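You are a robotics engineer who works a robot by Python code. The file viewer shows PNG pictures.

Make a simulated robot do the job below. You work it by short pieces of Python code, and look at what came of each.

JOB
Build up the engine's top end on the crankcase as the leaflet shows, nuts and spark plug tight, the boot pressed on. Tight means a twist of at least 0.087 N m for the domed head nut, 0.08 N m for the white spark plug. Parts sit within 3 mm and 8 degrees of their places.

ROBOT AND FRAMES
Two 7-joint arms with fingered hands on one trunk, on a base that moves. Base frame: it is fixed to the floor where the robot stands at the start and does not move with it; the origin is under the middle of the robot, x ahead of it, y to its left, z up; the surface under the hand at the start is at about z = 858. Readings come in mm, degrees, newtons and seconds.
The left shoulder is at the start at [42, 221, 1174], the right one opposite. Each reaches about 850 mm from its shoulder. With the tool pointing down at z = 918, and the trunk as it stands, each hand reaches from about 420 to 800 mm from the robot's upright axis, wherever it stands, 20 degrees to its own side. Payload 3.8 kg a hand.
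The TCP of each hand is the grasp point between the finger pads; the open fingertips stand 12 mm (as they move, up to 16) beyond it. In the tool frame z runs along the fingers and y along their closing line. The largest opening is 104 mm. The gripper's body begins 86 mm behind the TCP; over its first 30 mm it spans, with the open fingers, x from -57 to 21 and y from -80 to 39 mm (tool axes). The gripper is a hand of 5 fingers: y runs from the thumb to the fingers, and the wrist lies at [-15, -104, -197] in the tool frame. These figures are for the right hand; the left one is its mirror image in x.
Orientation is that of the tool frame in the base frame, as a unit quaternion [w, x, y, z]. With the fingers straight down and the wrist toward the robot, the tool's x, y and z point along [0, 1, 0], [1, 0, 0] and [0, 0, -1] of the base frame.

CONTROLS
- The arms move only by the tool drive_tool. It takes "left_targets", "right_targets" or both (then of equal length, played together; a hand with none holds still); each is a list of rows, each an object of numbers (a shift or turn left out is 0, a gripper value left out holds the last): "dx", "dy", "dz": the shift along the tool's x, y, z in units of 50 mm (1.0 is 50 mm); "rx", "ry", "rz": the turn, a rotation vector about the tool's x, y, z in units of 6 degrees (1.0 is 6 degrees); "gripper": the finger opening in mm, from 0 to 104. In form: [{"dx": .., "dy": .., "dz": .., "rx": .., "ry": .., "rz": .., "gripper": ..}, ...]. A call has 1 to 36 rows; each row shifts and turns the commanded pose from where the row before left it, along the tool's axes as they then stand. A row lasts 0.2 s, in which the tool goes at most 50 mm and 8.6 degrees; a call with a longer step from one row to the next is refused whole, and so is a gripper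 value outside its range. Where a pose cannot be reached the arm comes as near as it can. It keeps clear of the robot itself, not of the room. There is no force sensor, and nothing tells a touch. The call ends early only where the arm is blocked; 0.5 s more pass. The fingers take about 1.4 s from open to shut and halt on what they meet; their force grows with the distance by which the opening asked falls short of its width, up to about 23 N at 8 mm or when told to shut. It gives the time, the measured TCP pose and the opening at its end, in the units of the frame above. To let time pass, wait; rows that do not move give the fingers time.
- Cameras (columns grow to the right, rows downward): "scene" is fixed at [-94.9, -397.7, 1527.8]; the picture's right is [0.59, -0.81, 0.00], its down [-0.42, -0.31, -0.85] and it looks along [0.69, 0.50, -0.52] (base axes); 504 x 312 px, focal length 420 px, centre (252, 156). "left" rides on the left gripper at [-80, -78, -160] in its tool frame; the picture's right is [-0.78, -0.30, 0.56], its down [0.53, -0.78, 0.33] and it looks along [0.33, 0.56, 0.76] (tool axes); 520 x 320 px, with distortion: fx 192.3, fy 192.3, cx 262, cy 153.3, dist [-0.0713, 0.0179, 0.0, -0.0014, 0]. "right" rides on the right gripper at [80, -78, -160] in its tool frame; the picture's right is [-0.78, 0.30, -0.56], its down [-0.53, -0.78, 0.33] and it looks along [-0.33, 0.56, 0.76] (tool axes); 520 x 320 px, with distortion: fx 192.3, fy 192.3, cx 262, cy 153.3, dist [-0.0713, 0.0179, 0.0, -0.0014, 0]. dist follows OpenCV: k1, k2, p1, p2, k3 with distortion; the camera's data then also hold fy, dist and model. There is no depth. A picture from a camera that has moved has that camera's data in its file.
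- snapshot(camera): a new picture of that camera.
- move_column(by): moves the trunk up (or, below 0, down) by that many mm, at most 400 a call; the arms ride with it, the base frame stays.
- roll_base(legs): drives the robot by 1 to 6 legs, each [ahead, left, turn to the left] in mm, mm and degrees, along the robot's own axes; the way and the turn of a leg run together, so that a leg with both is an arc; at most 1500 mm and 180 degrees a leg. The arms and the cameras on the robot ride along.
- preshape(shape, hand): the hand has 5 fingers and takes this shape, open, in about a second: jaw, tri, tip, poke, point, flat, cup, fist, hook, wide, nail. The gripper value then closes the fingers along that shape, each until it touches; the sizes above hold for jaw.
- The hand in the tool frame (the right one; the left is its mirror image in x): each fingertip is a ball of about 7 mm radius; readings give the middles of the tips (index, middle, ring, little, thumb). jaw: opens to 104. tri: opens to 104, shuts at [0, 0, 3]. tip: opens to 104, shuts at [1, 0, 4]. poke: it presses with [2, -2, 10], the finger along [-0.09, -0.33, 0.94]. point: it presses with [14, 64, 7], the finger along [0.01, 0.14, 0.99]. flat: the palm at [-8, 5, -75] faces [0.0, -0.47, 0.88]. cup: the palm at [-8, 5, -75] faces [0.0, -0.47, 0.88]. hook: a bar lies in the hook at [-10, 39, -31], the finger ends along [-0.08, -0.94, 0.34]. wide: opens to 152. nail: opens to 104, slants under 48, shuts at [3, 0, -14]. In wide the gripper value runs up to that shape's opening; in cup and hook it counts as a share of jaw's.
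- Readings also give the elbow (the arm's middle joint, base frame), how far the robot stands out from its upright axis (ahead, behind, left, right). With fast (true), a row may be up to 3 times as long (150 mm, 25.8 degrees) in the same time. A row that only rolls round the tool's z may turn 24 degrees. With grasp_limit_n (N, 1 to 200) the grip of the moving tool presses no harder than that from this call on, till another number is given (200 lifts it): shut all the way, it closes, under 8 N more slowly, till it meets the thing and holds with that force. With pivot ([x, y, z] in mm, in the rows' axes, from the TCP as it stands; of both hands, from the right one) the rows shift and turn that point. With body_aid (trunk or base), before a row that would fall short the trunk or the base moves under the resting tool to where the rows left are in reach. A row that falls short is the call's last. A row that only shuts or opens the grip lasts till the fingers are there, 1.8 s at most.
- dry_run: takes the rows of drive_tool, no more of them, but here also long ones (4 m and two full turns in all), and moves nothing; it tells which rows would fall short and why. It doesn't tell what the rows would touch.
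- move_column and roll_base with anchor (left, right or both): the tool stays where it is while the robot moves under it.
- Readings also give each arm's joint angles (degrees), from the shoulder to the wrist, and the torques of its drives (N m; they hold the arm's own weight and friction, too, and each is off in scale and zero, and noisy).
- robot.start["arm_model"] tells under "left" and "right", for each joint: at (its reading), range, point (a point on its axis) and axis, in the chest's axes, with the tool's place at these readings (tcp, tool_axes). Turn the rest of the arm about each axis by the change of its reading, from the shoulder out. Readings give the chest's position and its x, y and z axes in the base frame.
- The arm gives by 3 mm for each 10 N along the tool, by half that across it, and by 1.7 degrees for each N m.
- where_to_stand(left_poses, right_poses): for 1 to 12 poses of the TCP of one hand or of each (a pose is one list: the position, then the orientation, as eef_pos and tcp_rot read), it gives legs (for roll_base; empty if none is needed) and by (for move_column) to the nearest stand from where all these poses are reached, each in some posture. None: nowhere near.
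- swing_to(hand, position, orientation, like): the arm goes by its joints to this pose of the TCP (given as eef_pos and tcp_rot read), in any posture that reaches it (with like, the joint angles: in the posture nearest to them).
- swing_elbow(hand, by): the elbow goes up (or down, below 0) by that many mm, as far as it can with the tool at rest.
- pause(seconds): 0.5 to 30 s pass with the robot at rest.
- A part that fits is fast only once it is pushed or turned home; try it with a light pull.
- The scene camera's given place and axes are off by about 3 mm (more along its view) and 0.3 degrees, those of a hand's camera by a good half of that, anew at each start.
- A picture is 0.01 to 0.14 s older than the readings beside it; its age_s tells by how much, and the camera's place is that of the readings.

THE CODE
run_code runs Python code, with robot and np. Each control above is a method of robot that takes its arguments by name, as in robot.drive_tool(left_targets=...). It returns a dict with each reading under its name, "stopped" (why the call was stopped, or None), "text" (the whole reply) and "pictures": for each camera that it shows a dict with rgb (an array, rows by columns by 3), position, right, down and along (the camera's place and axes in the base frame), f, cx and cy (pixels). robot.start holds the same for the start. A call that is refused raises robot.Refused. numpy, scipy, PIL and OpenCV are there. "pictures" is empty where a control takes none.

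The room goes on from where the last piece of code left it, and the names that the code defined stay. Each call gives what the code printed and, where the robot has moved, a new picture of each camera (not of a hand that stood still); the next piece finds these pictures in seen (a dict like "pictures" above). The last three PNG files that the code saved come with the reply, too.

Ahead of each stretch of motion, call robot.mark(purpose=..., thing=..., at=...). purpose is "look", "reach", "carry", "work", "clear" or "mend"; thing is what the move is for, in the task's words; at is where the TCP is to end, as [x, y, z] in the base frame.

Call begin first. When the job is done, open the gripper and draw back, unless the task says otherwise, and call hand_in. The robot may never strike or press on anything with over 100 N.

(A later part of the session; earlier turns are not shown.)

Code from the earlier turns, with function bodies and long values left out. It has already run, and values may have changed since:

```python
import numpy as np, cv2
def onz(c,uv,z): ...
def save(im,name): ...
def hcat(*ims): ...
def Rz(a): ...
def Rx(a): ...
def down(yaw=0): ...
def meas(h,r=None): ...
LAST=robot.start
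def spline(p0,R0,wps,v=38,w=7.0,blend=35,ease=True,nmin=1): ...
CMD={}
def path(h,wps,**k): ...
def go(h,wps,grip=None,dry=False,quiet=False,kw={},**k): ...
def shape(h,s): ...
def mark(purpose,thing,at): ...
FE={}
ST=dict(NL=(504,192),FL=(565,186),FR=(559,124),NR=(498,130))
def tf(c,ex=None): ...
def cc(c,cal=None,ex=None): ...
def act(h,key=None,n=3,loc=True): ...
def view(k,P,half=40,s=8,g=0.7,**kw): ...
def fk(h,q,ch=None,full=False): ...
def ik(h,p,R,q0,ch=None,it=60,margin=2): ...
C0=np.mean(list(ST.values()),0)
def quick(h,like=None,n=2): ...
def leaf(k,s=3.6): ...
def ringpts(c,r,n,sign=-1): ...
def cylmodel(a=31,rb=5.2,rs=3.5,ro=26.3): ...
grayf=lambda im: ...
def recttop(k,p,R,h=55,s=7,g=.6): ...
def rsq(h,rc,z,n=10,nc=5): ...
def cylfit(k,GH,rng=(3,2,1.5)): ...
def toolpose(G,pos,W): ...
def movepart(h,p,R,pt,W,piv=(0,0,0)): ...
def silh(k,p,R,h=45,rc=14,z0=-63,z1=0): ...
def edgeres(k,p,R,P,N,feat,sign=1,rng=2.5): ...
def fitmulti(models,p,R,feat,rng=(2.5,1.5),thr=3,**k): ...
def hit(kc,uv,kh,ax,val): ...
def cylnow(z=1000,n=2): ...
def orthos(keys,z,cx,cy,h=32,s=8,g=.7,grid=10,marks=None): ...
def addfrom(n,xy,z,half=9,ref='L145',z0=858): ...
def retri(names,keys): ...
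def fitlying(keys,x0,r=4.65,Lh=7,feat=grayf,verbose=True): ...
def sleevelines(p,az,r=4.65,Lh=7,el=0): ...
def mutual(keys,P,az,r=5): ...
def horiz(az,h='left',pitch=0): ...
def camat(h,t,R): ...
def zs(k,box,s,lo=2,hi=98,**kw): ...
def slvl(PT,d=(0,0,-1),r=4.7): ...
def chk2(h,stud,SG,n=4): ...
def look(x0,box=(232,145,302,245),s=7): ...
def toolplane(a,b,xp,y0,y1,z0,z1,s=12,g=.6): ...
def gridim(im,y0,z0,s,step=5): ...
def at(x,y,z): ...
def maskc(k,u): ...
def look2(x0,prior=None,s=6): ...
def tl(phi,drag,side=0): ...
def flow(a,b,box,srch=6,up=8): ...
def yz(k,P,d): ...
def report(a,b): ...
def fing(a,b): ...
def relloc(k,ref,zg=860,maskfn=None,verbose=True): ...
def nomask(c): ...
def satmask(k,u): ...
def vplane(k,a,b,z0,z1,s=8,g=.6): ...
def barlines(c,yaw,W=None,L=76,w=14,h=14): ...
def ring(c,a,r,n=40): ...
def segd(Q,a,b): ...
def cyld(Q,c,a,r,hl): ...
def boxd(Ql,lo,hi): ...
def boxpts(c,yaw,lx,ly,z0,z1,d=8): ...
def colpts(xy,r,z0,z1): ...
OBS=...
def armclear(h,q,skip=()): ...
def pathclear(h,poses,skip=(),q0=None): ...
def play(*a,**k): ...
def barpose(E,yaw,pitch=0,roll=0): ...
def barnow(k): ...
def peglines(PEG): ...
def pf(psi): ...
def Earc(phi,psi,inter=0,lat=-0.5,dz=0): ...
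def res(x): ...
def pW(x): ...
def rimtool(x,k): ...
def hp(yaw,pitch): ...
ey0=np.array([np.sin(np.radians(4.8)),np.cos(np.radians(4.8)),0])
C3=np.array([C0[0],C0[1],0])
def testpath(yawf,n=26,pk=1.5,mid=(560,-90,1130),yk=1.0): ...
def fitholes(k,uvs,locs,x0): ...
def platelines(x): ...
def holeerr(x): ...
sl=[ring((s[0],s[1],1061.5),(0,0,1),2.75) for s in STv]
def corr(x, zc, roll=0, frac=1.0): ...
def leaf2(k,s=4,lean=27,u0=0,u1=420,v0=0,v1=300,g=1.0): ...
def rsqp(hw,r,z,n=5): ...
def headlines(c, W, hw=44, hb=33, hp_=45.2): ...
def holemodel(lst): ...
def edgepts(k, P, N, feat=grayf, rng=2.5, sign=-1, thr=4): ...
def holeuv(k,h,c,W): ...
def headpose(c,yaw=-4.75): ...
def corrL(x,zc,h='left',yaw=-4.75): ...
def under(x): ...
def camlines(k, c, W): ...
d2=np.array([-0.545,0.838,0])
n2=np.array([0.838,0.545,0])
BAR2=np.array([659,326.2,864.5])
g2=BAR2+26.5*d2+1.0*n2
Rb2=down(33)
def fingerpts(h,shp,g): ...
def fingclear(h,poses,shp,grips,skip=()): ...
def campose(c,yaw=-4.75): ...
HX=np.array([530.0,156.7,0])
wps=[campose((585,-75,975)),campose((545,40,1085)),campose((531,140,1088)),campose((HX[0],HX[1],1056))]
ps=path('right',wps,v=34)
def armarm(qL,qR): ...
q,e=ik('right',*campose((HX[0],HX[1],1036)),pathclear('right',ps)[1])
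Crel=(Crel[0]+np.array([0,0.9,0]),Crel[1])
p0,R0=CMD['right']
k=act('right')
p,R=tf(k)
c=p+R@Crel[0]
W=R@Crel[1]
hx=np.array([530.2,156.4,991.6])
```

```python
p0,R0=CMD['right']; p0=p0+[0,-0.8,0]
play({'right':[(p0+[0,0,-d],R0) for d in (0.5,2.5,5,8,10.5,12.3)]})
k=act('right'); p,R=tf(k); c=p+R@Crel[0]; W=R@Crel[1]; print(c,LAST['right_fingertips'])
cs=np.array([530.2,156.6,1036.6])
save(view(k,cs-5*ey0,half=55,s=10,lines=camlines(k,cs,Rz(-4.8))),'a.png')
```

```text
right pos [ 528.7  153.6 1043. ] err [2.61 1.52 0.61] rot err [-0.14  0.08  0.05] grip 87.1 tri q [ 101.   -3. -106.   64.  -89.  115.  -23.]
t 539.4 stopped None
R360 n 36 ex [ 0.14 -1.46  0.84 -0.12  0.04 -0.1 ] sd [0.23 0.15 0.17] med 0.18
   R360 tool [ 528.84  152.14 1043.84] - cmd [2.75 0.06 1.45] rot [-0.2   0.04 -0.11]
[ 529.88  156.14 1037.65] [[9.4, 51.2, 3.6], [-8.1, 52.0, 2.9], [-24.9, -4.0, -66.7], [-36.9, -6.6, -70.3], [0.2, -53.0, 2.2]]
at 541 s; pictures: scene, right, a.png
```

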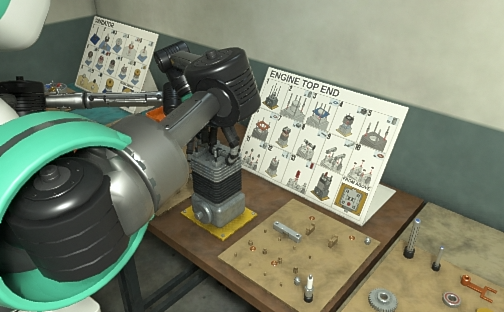

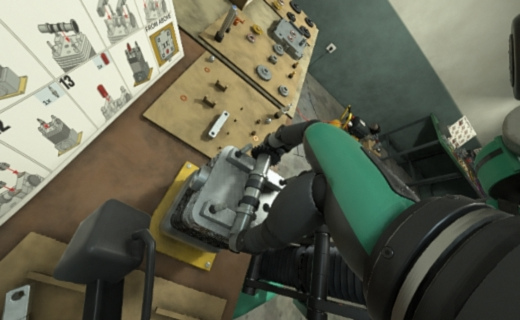

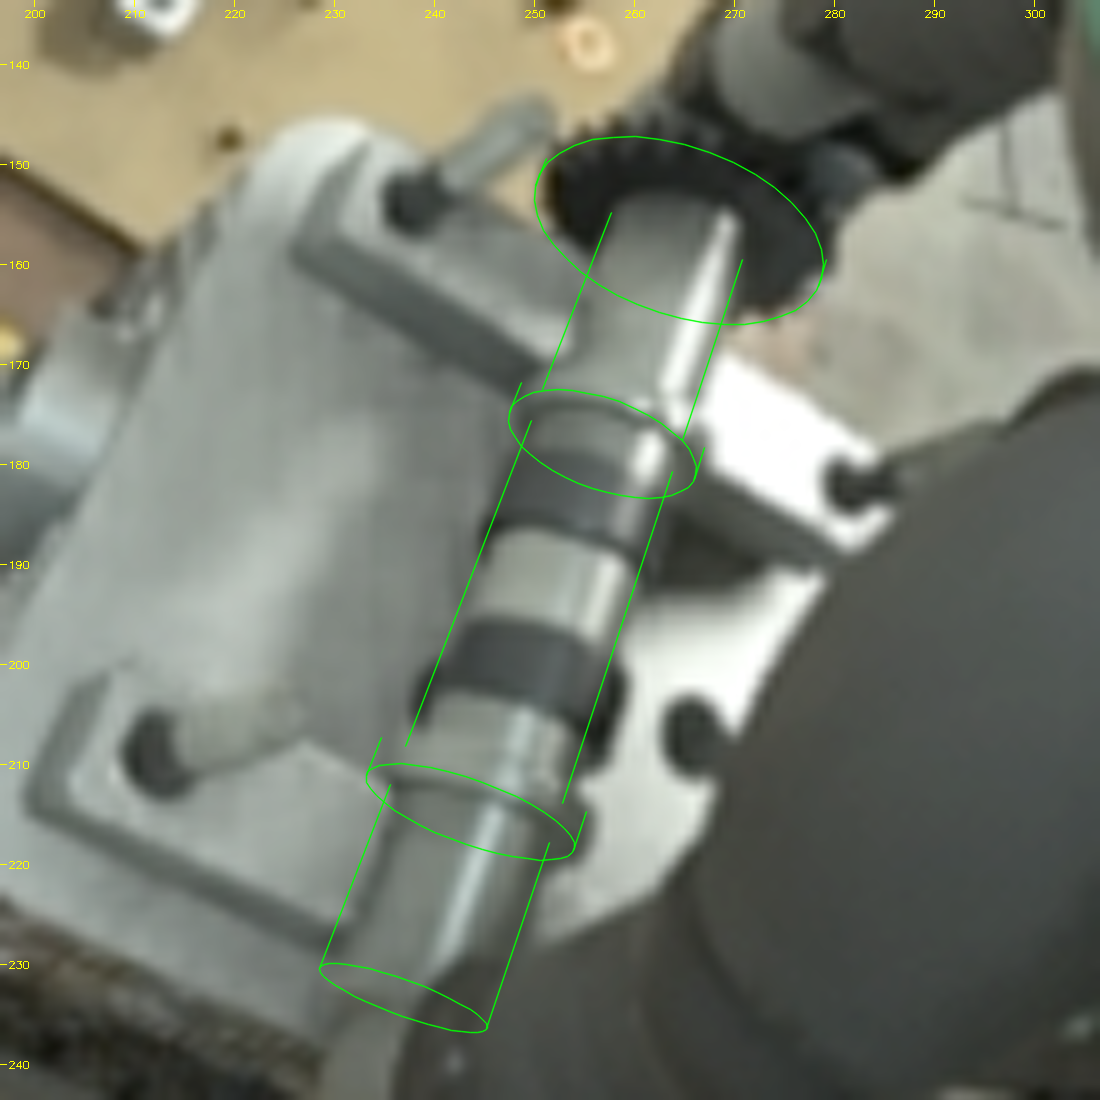

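```python
def findholes(k,c,yaw,z=871.5):
    out=[]
    for s in (31,-31):
        r=holeuv(k,(s,0,0,3.6),np.array([c[0],c[1],z]),Rz(yaw))
        if r is not None: out.append(r[0]); print(k,s,np.round(r[0],1),round(r[1],2),round(r[2],2))
    return out
for kk in ('R325','R326','R329'): H1=findholes(kk,(566,-21),85)
OBS['camshaft']=np.vstack([boxpts(C3-3*ey0,-4.8,18,88,1028,1046,d=6),boxpts(C3-50*ey0,-4.8,35,5,1019,1054,d=5)])
BAR1=np.array([566,-21.3,864.5]); u1=np.array([0.087,0.996,0]); g1=BAR1-20.5*u1; Rb1=down(-5)@Rx(-2)
p0,R0=CMD['right']
pr=[(p0,R0),(p0,R0)]+spline(p0,R0,[(p0+[0,0,50],None),((545,60,1090),down(-75)),((562,-35,970),down(-20)),((g1[0],g1[1],893),Rb1)],v=32,w=7.5)
gr=[104]*9+list(np.linspace(95,28,7))+[28]*(len(pr)-16)
print(len(pr),pathclear('right',pr),fingclear('right',pr,'tri',gr))
```

```text
18 ((37.2, 'camera', 'camshaft', 16, 0.0), array([ 106.,   45., -136.,  106., -142.,   45.,  -82.])) [(5, 'camshaft'), (5, 'camshaft'), (5, 'camshaft'), (25, 'camshaft'), (30, 'studs'), (34, 'camshaft'), (28, 'studs'), (12, 'camshaft'), (8, 'camshaft'), (27, 'camshaft'), (45, 'camshaft'), (62, 'camshaft'), (81, 'camshaft'), (100, 'camshaft'), (114, 'camshaft'), (129, 'cyl'), (124, 'leaflet'), (120, 'leaflet')]
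at 541 s; pictures: none, as the robot has not moved
```

```python
pr=[(p0,R0),(p0,R0)]+spline(p0,R0,[(p0+[0,0,55],None),((545,45,1105),down(-75)),((562,-35,975),down(-20)),((g1[0],g1[1],893),Rb1)],v=32,w=7.5)
gr=[104]*9+list(np.linspace(95,28,7))+[28]*(len(pr)-16)
fc=fingclear('right',pr,'tri',gr); print(min(fc[3:]),pathclear('right',pr))
assert min(fc[3:])[0]>12
mark('reach','cap bar',g1)
play({'right':pr},{'right':gr})
mark('reach','cap bar',g2)
shape('left','tri')
k=quick('right'); kl=act('left'); print(k,kl)
save(hcat(view(k,g1+10*u1,half=60,s=7,lines=barlines(BAR1,85)),view(kl,BAR2,half=60,s=7,lines=barlines(BAR2,123))),'a.png')
```

```text
(25, 'camshaft') ((37.5, 'camera', 'camshaft', 17, 0.0), array([ 105.,   45., -135.,  106., -142.,   45.,  -82.]))
right pos [564.1 -43.1 891.7] err [-0.12 -1.38 -1.3 ] rot err [-0.3   0.47 -0.11] grip 28.2 tri q [  96.   49. -124.  105. -143.   50.  -90.]
t 546.7 stopped None
left pos [647.7 346.1 924.7] err [ 2.3  -2.85 -0.3 ] rot err [-0.12 -0.46 -0.39] grip 96.6 tri q [ 65.  33. -74.  82.  31. -81.  83.]
   tips [[-8.0, 58.3, 3.4], [8.9, 59.5, 3.8], [25.2, -7.5, -50.1], [36.8, -8.6, -54.9], [0.2, -58.7, 1.1]]
t 547.8 stopped None
L362 n 13 ex [-0.55  0.69  0.49 -0.   -0.05 -0.17] sd [0.16 0.11 0.21] med 0.33
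   L362 tool [647.15 346.79 925.19] - cmd [ 1.75 -2.16  0.19] rot [-0.2 -0.2 -0.4]
R361 L362
at 550 s; pictures: scene, right, a.png
```

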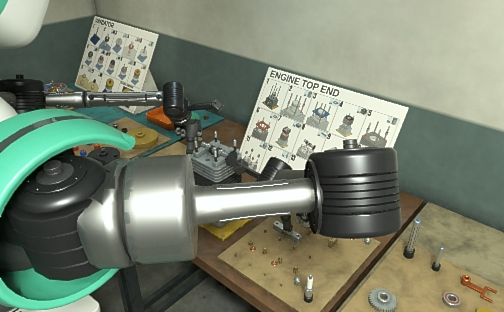

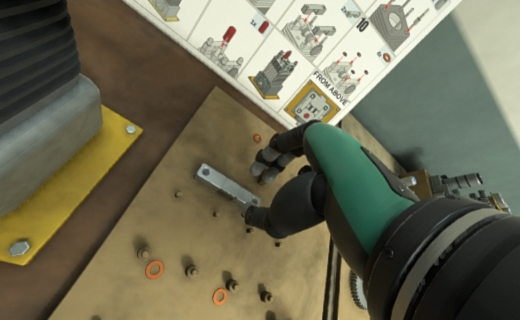

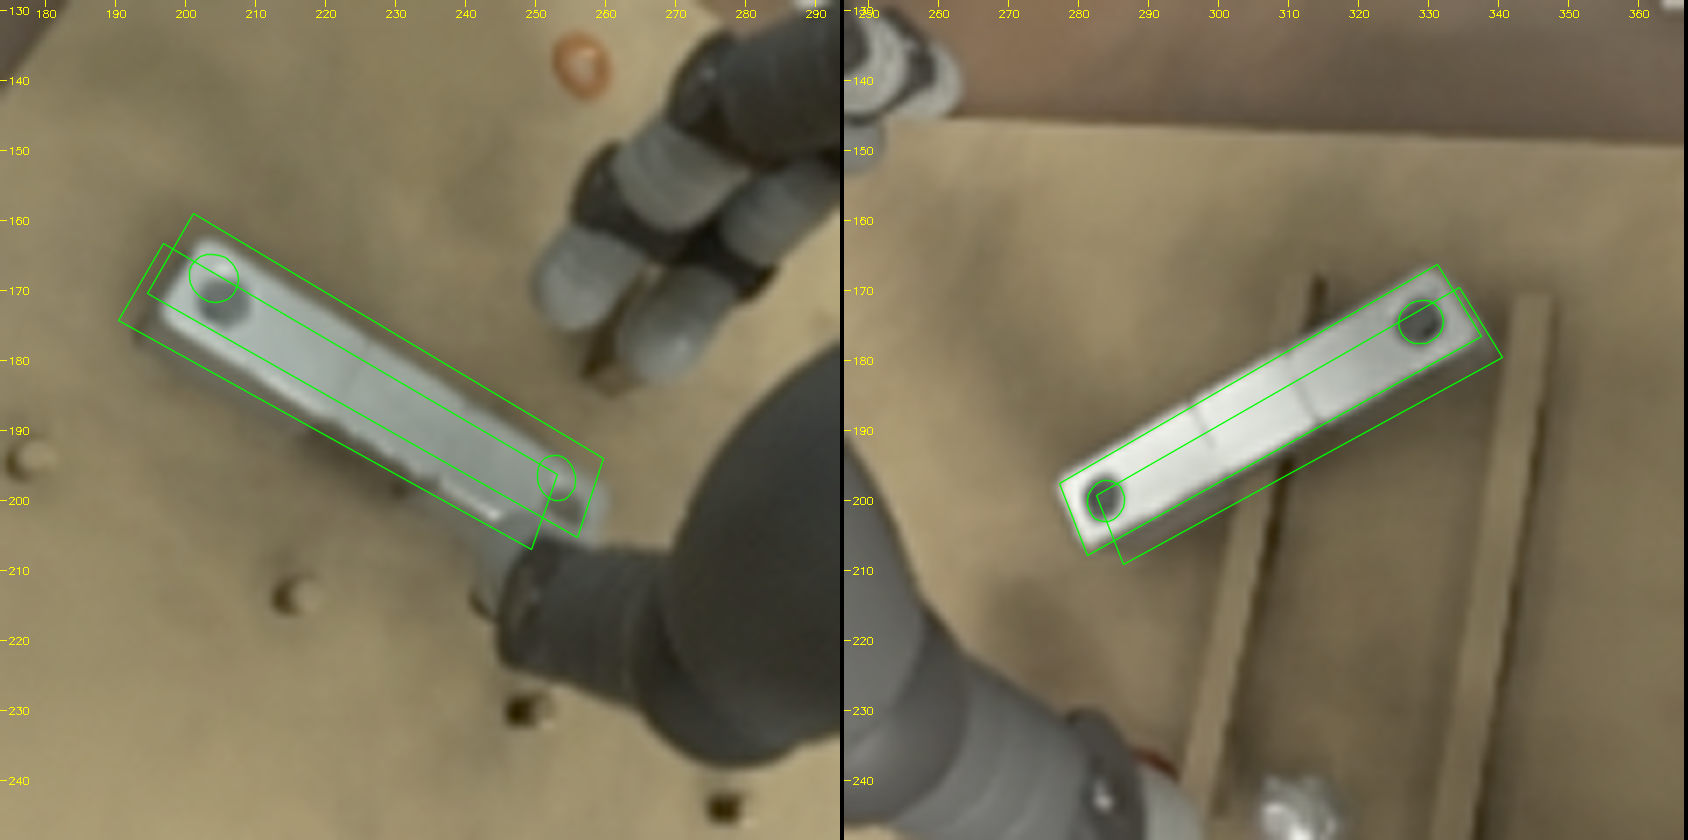

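```python
h1=onz(cc(k),(205.3,171.6),871.5); h2=onz(cc(k),(254.3,201.2),871.5); print(h1,h2,np.linalg.norm(h1-h2))
u1=(h1-h2)/np.linalg.norm(h1-h2); yb1=np.degrees(np.arctan2(u1[1],u1[0])); BAR1=h1-31*u1-[0,0,7]; print(BAR1,yb1)
H2=findholes(kl,BAR2,123)
g1=BAR1-20.5*u1; Rb1=down(yb1-90)@Rx(-2)
tr=np.array([g1[0]+0.6,g1[1]+0.6,870.6])
tl=np.array([g2[0]-1.7,g2[1]+2.2,884])
pl=path('left',[(tl,Rb2)],v=8,nmin=8); pr=path('right',[((tr[0],tr[1],882),Rb1),(tr,Rb1)],v=6,blend=6,nmin=len(pl))
print(len(pl),len(pr))
play({'left':pl,'right':pr},{'left':list(np.linspace(80,21,4))+[21]*(len(pl)-4),'right':[28]*len(pr)})
k=quick('right'); kl=act('left'); print(k,kl,LAST['left_fingertips'])
save(hcat(view(k,g1+10*u1,half=55,s=8,lines=barlines(BAR1,yb1)),view(kl,BAR2,half=55,s=8,lines=barlines(BAR2,123))),'a.png')
```

```text
[566.03   7.14 871.5 ] [559.22 -55.15 871.5 ] 62.65626784556563
[562.66 -23.68 864.5 ] 83.75457605028487
L362 31 [642.6 352.9 871.5] 3.71 0.1
L362 -31 [675.8 300.5 871.5] 3.71 0.1
8 8
left pos [646.7 349.2 884.1] err [ 3.   -1.95  0.1 ] rot err [-0.12 -0.46 -0.39] grip 21.5 tri q [ 62.  32. -75.  78.  28. -76.  84.]
right pos [561.7 -41.3 872.2] err [0.67 2.16 1.6 ] rot err [-0.29  0.31  0.4 ] grip 28.8 tri q [  93.   48. -124.  104. -146.   49.  -87.]
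t 553.9 stopped None
L364 n 7 ex [-0.21  0.15  0.3   0.01  0.   -0.14] sd [0.14 0.06 0.25] med 0.36
   L364 tool [646.49 349.35 884.4 ] - cmd [ 2.8 -1.8  0.4] rot [-0.18 -0.12 -0.44]
R363 L364 [[-8.0, 17.2, 3.9], [8.6, 17.1, 3.4], [24.5, -7.0, -54.4], [36.6, -8.1, -61.8], [0.1, -18.8, 3.3]]
at 554 s; pictures: scene, right, left, a.png
```

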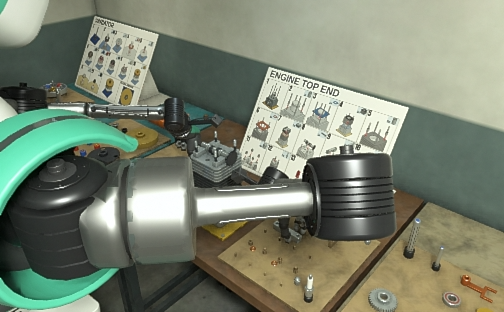

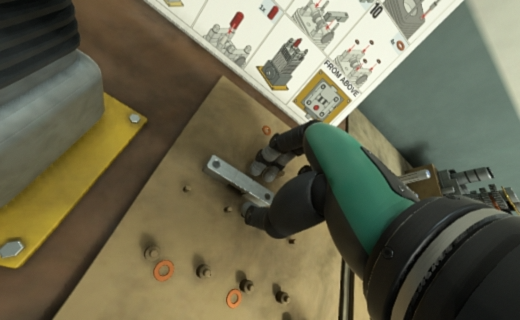

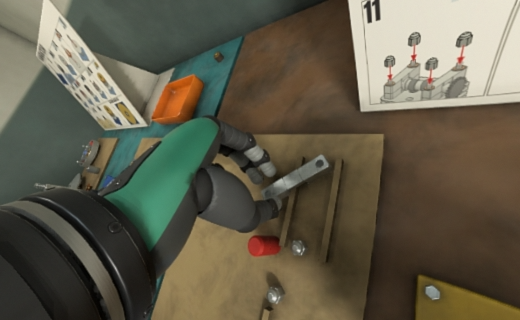

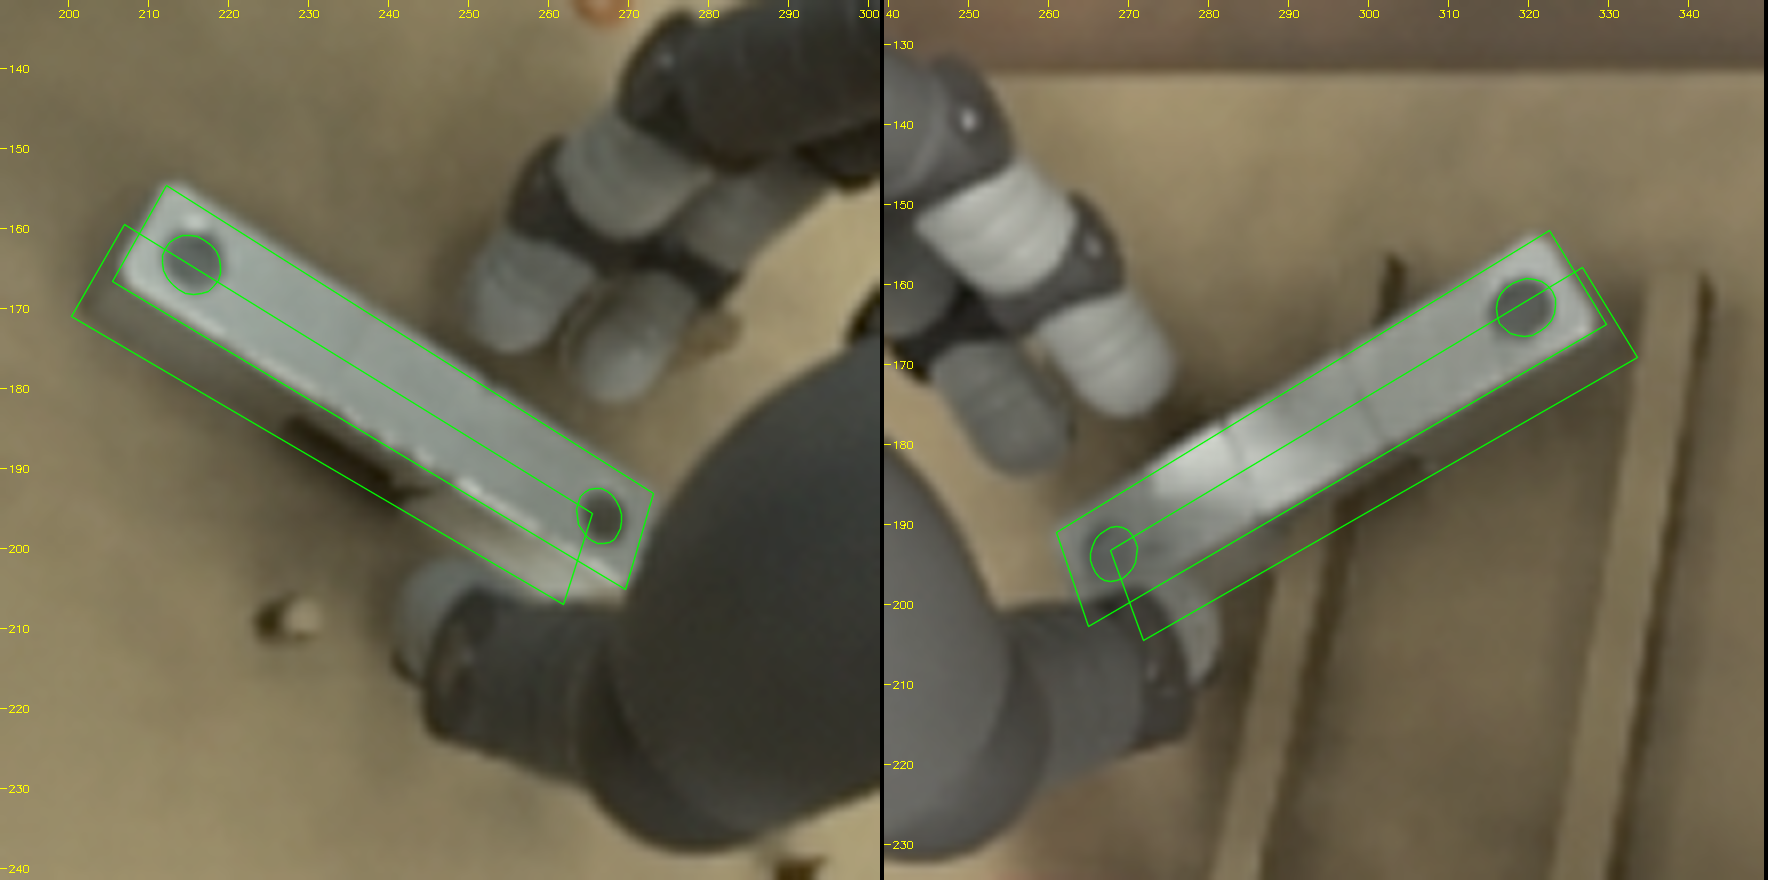

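```python
pl0,Rl0=CMD['left']; pr0,Rr0=CMD['right']
tl=pl0+0.6*d2-0.3*n2+[0,0,-12.8]; tr=pr0-2.6*u1+[-0.3,0,-1.3]
pl=path('left',[(tl,Rl0)],v=5,nmin=4); pr=path('right',[(tr,Rr0)],v=5,nmin=len(pl))
play({'left':pl,'right':pr})
k=quick('right'); kl=quick('left'); print(k,kl,LAST['left_fingertips'],LAST['right_fingertips'])
save(hcat(view(k,g1+10*u1,half=55,s=8,lines=barlines(BAR1,yb1)),view(kl,BAR2,half=55,s=8,lines=barlines(BAR2,123))),'a.png')
```

```text
left pos [646.8 350.2 873.3] err [ 3.68 -1.29  2.1 ] rot err [-0.16 -0.3  -0.39] grip 18.9 tri q [ 61.  31. -75.  77.  27. -75.  84.]
right pos [560.8 -41.9 871.3] err [0.35 4.14 2.  ] rot err [-0.22  0.23  0.81] grip 28.8 tri q [  93.   48. -124.  104. -146.   49.  -87.]
t 555.9 stopped None
R365 L366 [[-8.0, 17.2, 3.9], [8.6, 16.3, 3.8], [25.0, -6.8, -54.7], [36.6, -8.0, -60.4], [1.0, -18.0, 4.1]] [[9.0, 21.1, 3.7], [-8.9, 22.6, 4.3], [-25.2, -7.0, -55.7], [-36.4, -8.2, -61.5], [-0.4, -21.8, 2.4]]
at 556 s; pictures: scene, left, a.png
```

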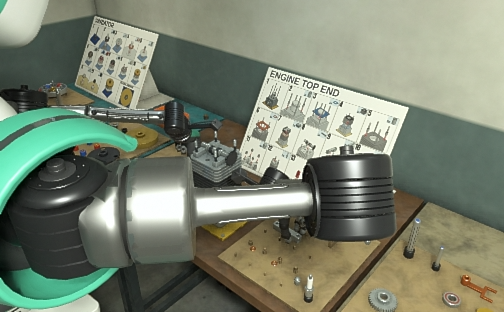

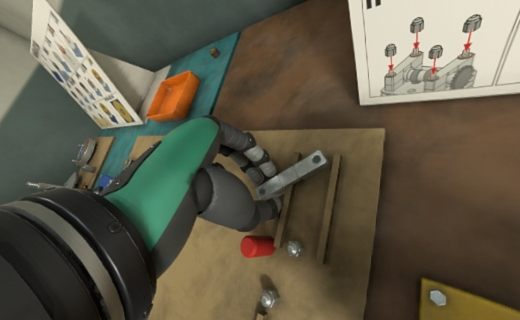

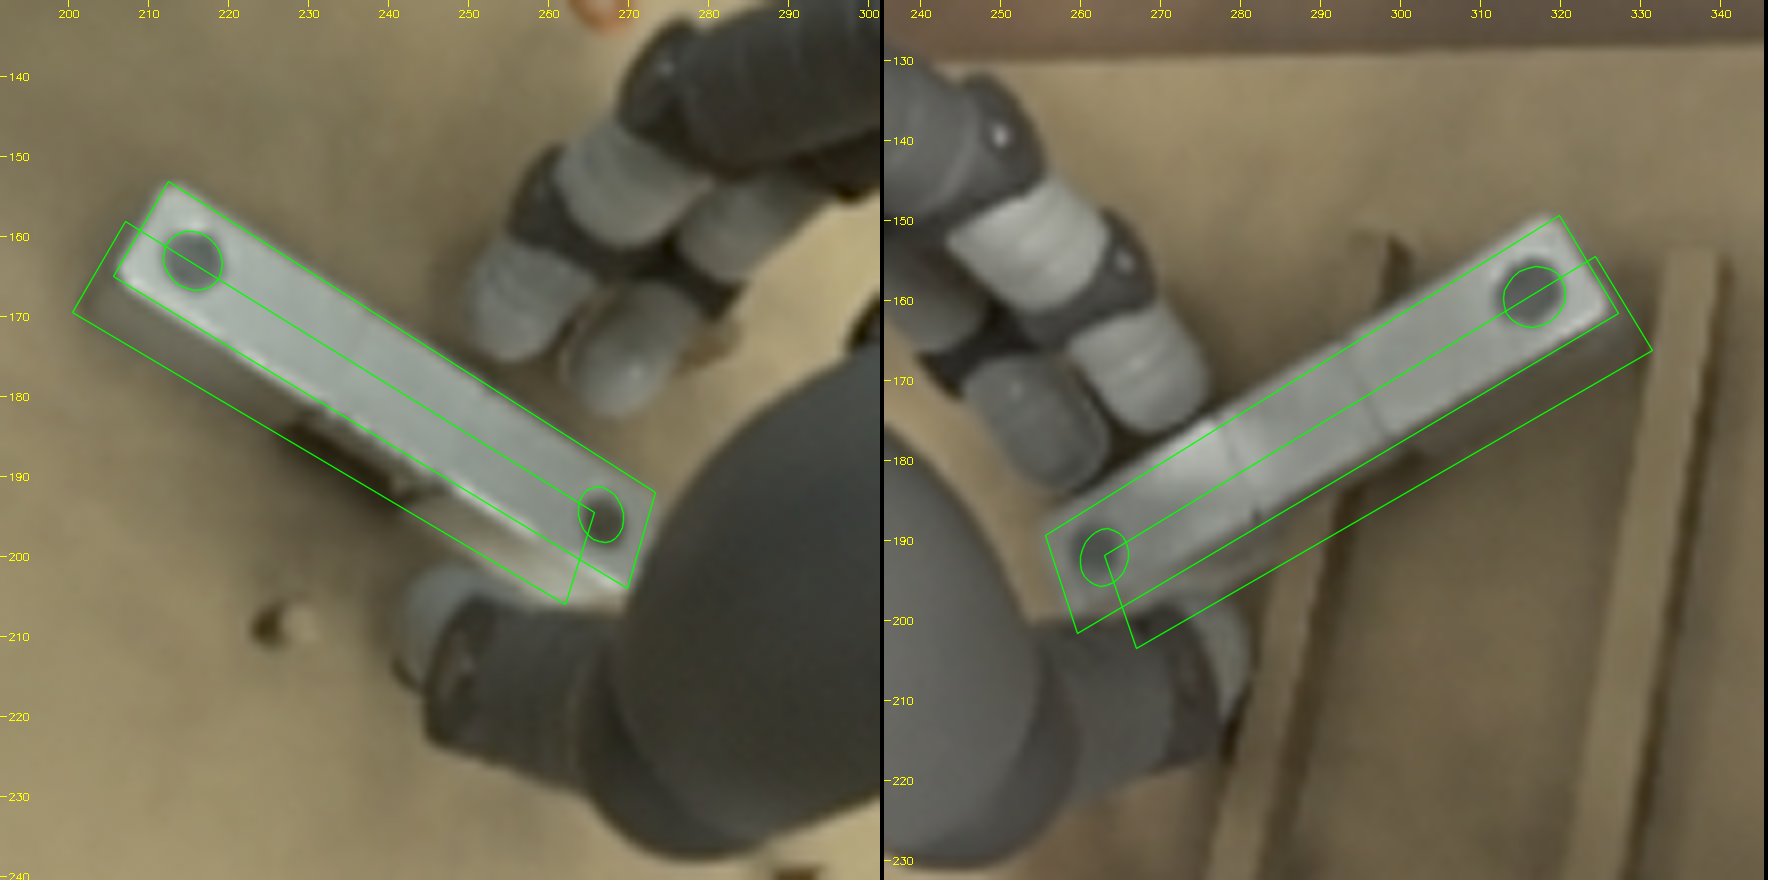

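```python
pl0,Rl0=CMD['left']; pr0,Rr0=CMD['right']
play({'left':[(pl0+[0,0,-1.5],Rl0)]*2,'right':[(pr0,Rr0)]*2},{'left':[21,0],'right':[28,0]},grasp_limit_n=12)
print(LAST['left_fingertips'],LAST['right_fingertips'])
pL,RL=meas('left'); pR,RR=meas('right')
Brel={'left':(RL.T@(np.array([659.2,326.7,864.5])-pL),RL.T@Rz(-57.6)),'right':(RR.T@(BAR1-pR),RR.T@Rz(yb1))}
print(Brel['left'][0],Brel['right'][0])
FE.pop('cap2a',None); FE.pop('cap2b',None)
k=quick('right'); kl=quick('left')
def barview(k,h,s=8,half=55):
    p,R=tf(k); c=p+R@Brel[h][0]; return view(k,c,half=half,s=s,lines=barlines(c,0,R@Brel[h][1]))
save(hcat(barview(k,'right'),barview(kl,'left')),'a.png')
```

```text
left pos [646.5 349.3 869.6] err [ 3.38 -2.19 -0.1 ] rot err [-0.12 -0.46 -0.39] grip 12.2 tri q [ 61.  31. -75.  76.  27. -75.  84.]
right pos [560.8 -42.5 870.8] err [0.35 3.54 1.5 ] rot err [-0.29  0.31  0.56] grip 14.8 tri q [  93.   48. -124.  104. -147.   49.  -87.]
t 557.2 stopped None
[[-8.1, 12.2, 4.6], [9.5, 11.6, 4.6], [25.2, -7.8, -57.9], [35.8, -8.1, -62.8], [0.3, -13.1, 2.2]] [[9.0, 12.0, 4.0], [-8.4, 22.6, 3.3], [-25.2, -7.0, -55.7], [-36.4, -8.2, -61.5], [0.3, -13.6, 3.3]]
[-25.85  -1.51   5.25] [18.95 -0.2   6.19]
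at 557 s; pictures: scene, right, left, a.png
```

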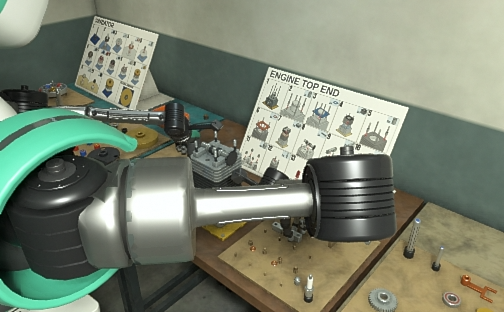

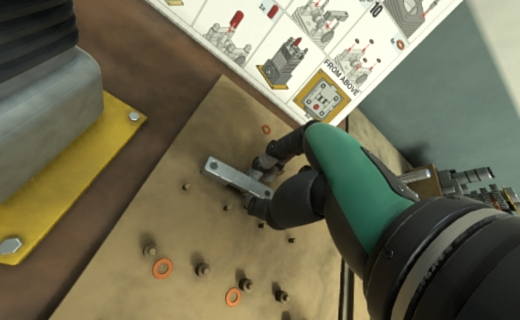

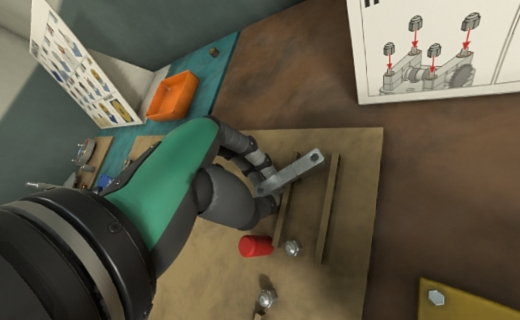

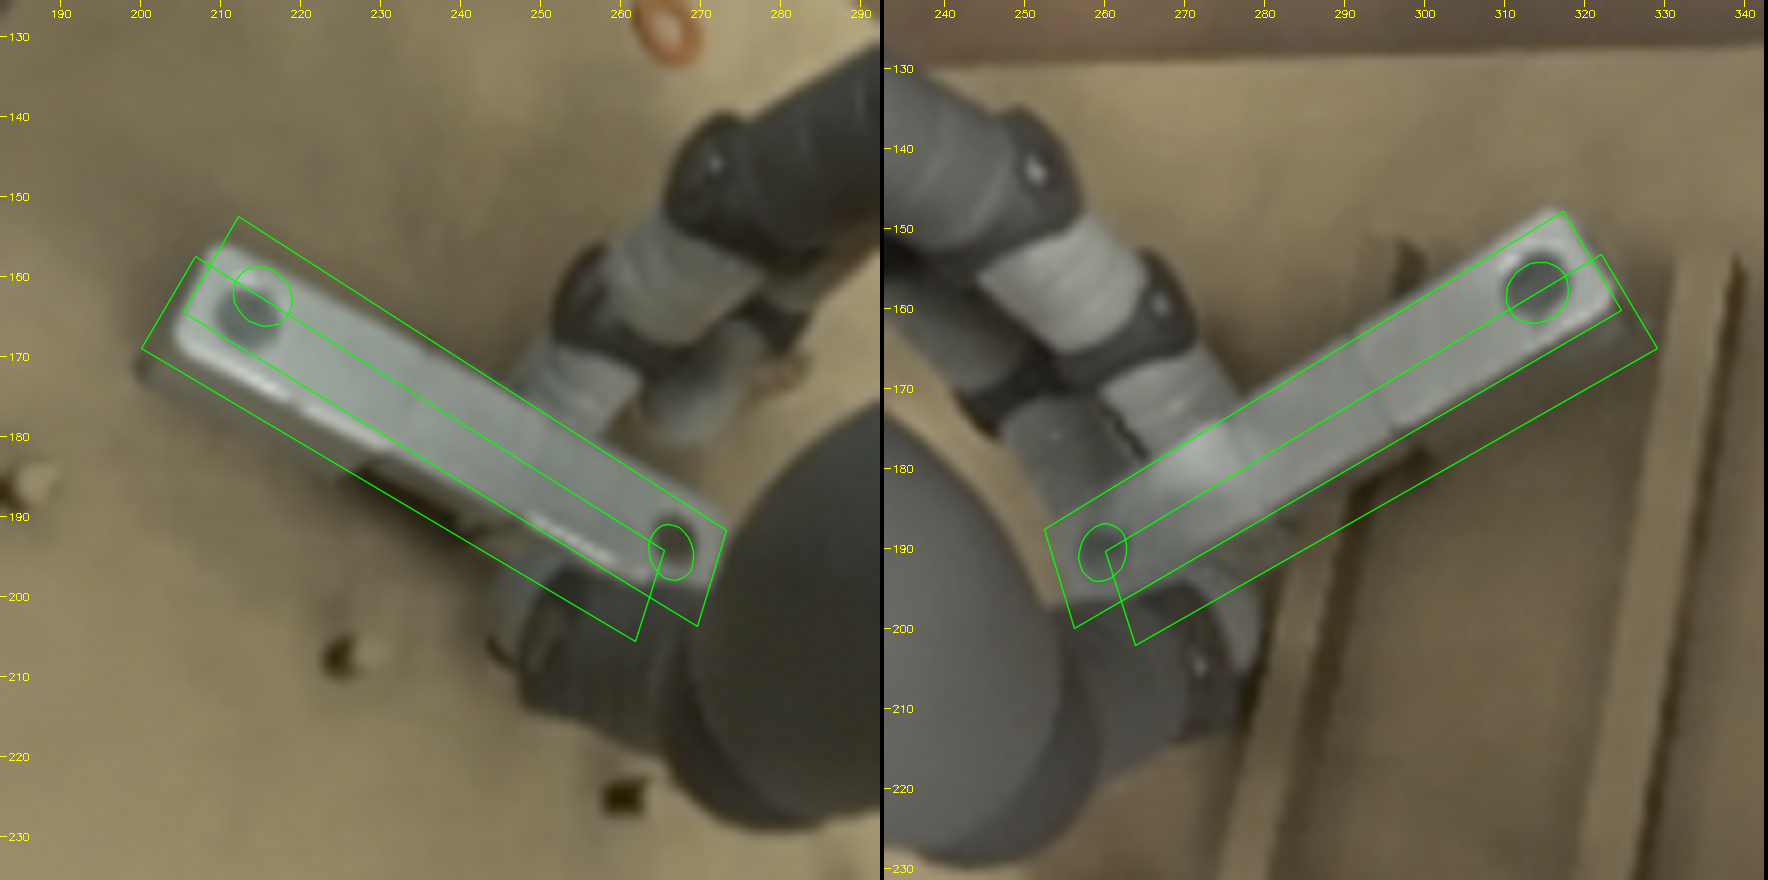

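```python
pl0,Rl0=CMD['left']; pr0,Rr0=CMD['right']
mark('carry','cap bar',[C0[0]+3,C0[1]+31,1050])
play({'left':[(pl0+[0,0,z],Rl0) for z in (3,9,16,22,25)],'right':[(pr0+[-3,1.5,0],Rr0)]+[(pr0+[-5,2.5,0.3],Rr0)]*4})
print(LAST['left_fingertips'],LAST['right_fingertips'])
k=quick('right'); kl=quick('left')
save(hcat(barview(k,'right'),barview(kl,'left')),'a.png')
```

```text
left pos [645.8 348.3 895.9] err [ 2.68 -3.19  1.2 ] rot err [-0.16 -0.3  -0.39] grip 10.1 tri q [ 62.  32. -74.  80.  28. -78.  83.]
right pos [557.4 -42.1 870.3] err [1.95 1.44 0.7 ] rot err [-0.29  0.31  0.49] grip 14.1 tri q [  93.   49. -124.  105. -147.   50.  -86.]
t 558.7 stopped None
[[-9.2, 11.1, 4.6], [9.5, 11.6, 4.6], [25.9, -4.8, -65.0], [36.9, -7.4, -71.3], [0.2, -13.5, 3.0]] [[8.1, 13.1, 3.7], [-7.7, 18.0, 2.5], [-24.3, -5.3, -65.2], [-37.1, -6.2, -70.2], [-1.6, -9.6, 1.7]]
at 559 s; pictures: scene, right, left, a.png
```

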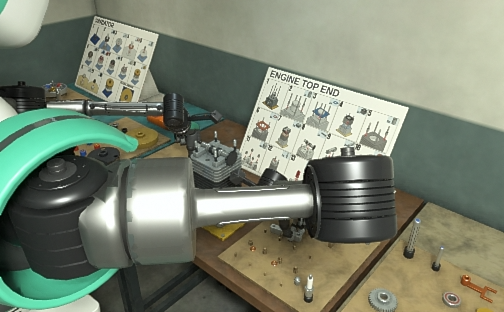

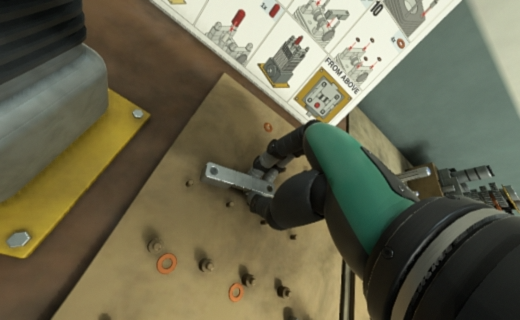

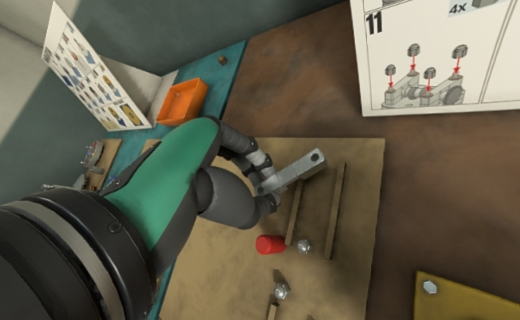

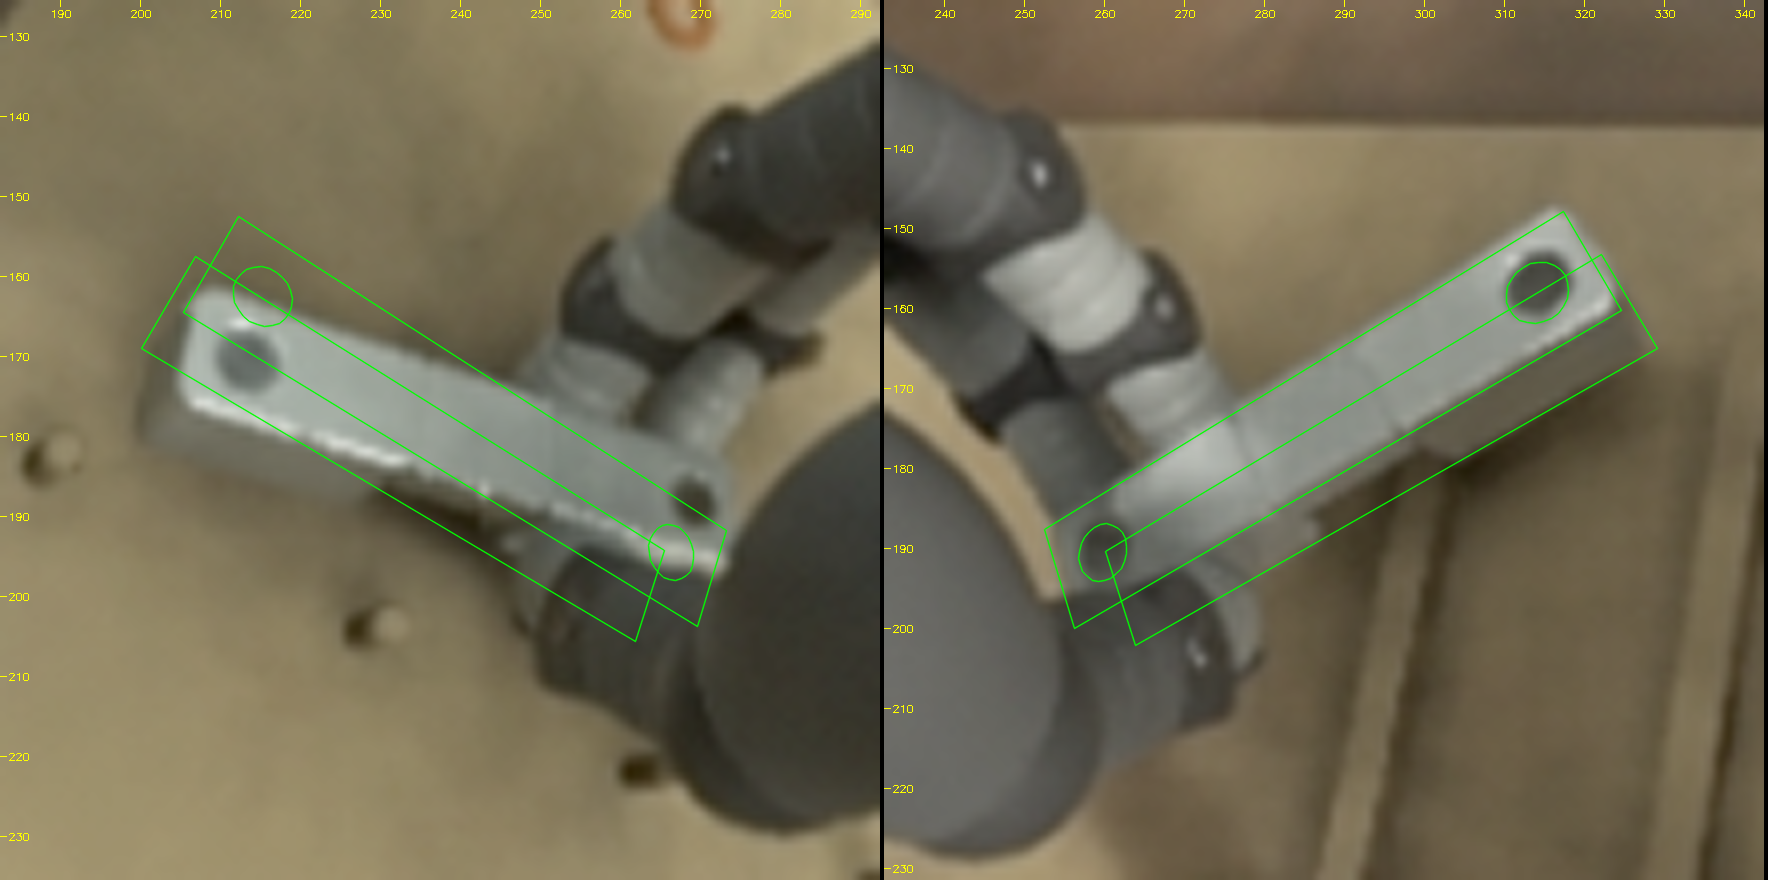

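```python
h1=onz(cc(k),(213.3,170.7),871.5); h2=onz(cc(k),(268.8,187.9),871.5); print(h1,h2,np.linalg.norm(h1-h2))
u1=(h1-h2)/np.linalg.norm(h1-h2); yb1=np.degrees(np.arctan2(u1[1],u1[0])); BAR1=(h1+h2)/2-[0,0,7]; print(BAR1,yb1)
g1=BAR1-19.5*u1; print(g1,meas('right')[0])
def bpose(h,c,yaw):
    R=Rz(yaw)@Brel[h][1].T; return np.array(c,float)-R@Brel[h][0],R
BL=(np.array(ST['NL'])[:2]+np.array(ST['FL'])[:2])/2; BR=(np.array(ST['NR'])[:2]+np.array(ST['FR'])[:2])/2
for yw in (-4.75,-184.75):
    wps=[bpose('left',(650,320,960),-57.6+(yw+57.6)*0.1),bpose('left',(570,240,1095),-57.6+(yw+57.6)*0.75),bpose('left',(BL[0],BL[1],1080),yw)]
    ps=path('left',wps,v=34,w=7.5); print(yw,len(ps),pathclear('left',ps),min(fingclear('left',ps,'tri',12)),armarm(pathclear('left',ps)[1],LAST['right_joint angles']))
```

```text
[554.41   6.7  871.5 ] [563.58 -54.97 871.5 ] 62.34724336800521
[559.   -24.13 864.5 ] 98.46276867328159
[561.87 -43.42 864.5 ] [557.4 -42.1 870.3]
-4.75 11 ((49.9, 'camera', 'studs', 0, 0.0), array([ 110.,    6., -107.,   81.,   94., -113.,  155.])) (15, 'studs') 109
-184.75 19 ((47.0, 'camera', 'studs', 0, 0.0), array([ 78.,  27., -63.,  76., 100., -81., -48.])) (15, 'studs') 123
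at 559 s; pictures: none, as the robot has not moved
```

```python
pr0,Rr0=CMD['right']; g1=BAR1-18.3*u1; Rb1=down(yb1-90-0.4)@Rx(-2); tr=np.array([g1[0]-0.5,g1[1]-0.5,870.0])
pr=[(pr0,Rr0)]+spline(pr0,Rr0,[(tr,Rb1)],v=3,w=5,nmin=4); gr=[22]*(len(pr)+2)+[0]*(len(ps)-len(pr)-2); pr+=[pr[-1]]*(len(ps)-len(pr))
play({'left':ps,'right':pr},{'right':gr,'left':[0]*len(ps)},grasp_limit_n=12)
print(LAST['left_fingertips'],LAST['right_fingertips'])
k=quick('right'); kl=act('left')
pR,RR=tf(k); Brel['right']=(RR.T@(BAR1-pR),RR.T@Rz(yb1)); print(Brel['right'][0])
p,R=tf(kl); c=p+R@Brel['left'][0]; W=R@Brel['left'][1]; print(c)
save(hcat(barview(k,'right'),view(kl,c,half=60,s=8,lines=barlines(c,0,W)+sl)),'a.png')
```

```text
left pos [ 559.6  181.8 1085.6] err [ 1.37 -2.78  0.5 ] rot err [-0.17 -0.47 -0.28] grip 10.8 tri q [ 78.  27. -63.  77. 100. -81. -49.]
right pos [561.  -42.2 871.4] err [-0.19  0.54  1.4 ] rot err [-0.24  0.28 -0.04] grip 9.3 tri q [  94.   52. -125.  103. -144.   38. -102.]
t 563.6 stopped None
[[-8.5, 11.6, 4.0], [9.5, 11.6, 4.6], [24.5, -3.1, -66.6], [36.9, -7.4, -71.3], [-1.0, -13.0, 1.6]] [[9.1, 9.6, 3.7], [-8.1, 11.8, 2.2], [-24.3, -5.3, -65.2], [-37.4, -4.9, -70.8], [-1.4, -13.0, 3.7]]
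L372 n 34 ex [ 1.77  0.08  0.35 -0.08 -0.02  0.  ] sd [0.27 0.2  0.2 ] med 0.15
   L372 tool [ 561.37  181.88 1085.95] - cmd [ 3.14 -2.69  0.85] rot [-0.04 -0.79 -0.24]
[18.14  0.29  6.98]
[ 535.78  185.51 1080.5 ]
at 564 s; pictures: scene, right, left, a.png
```

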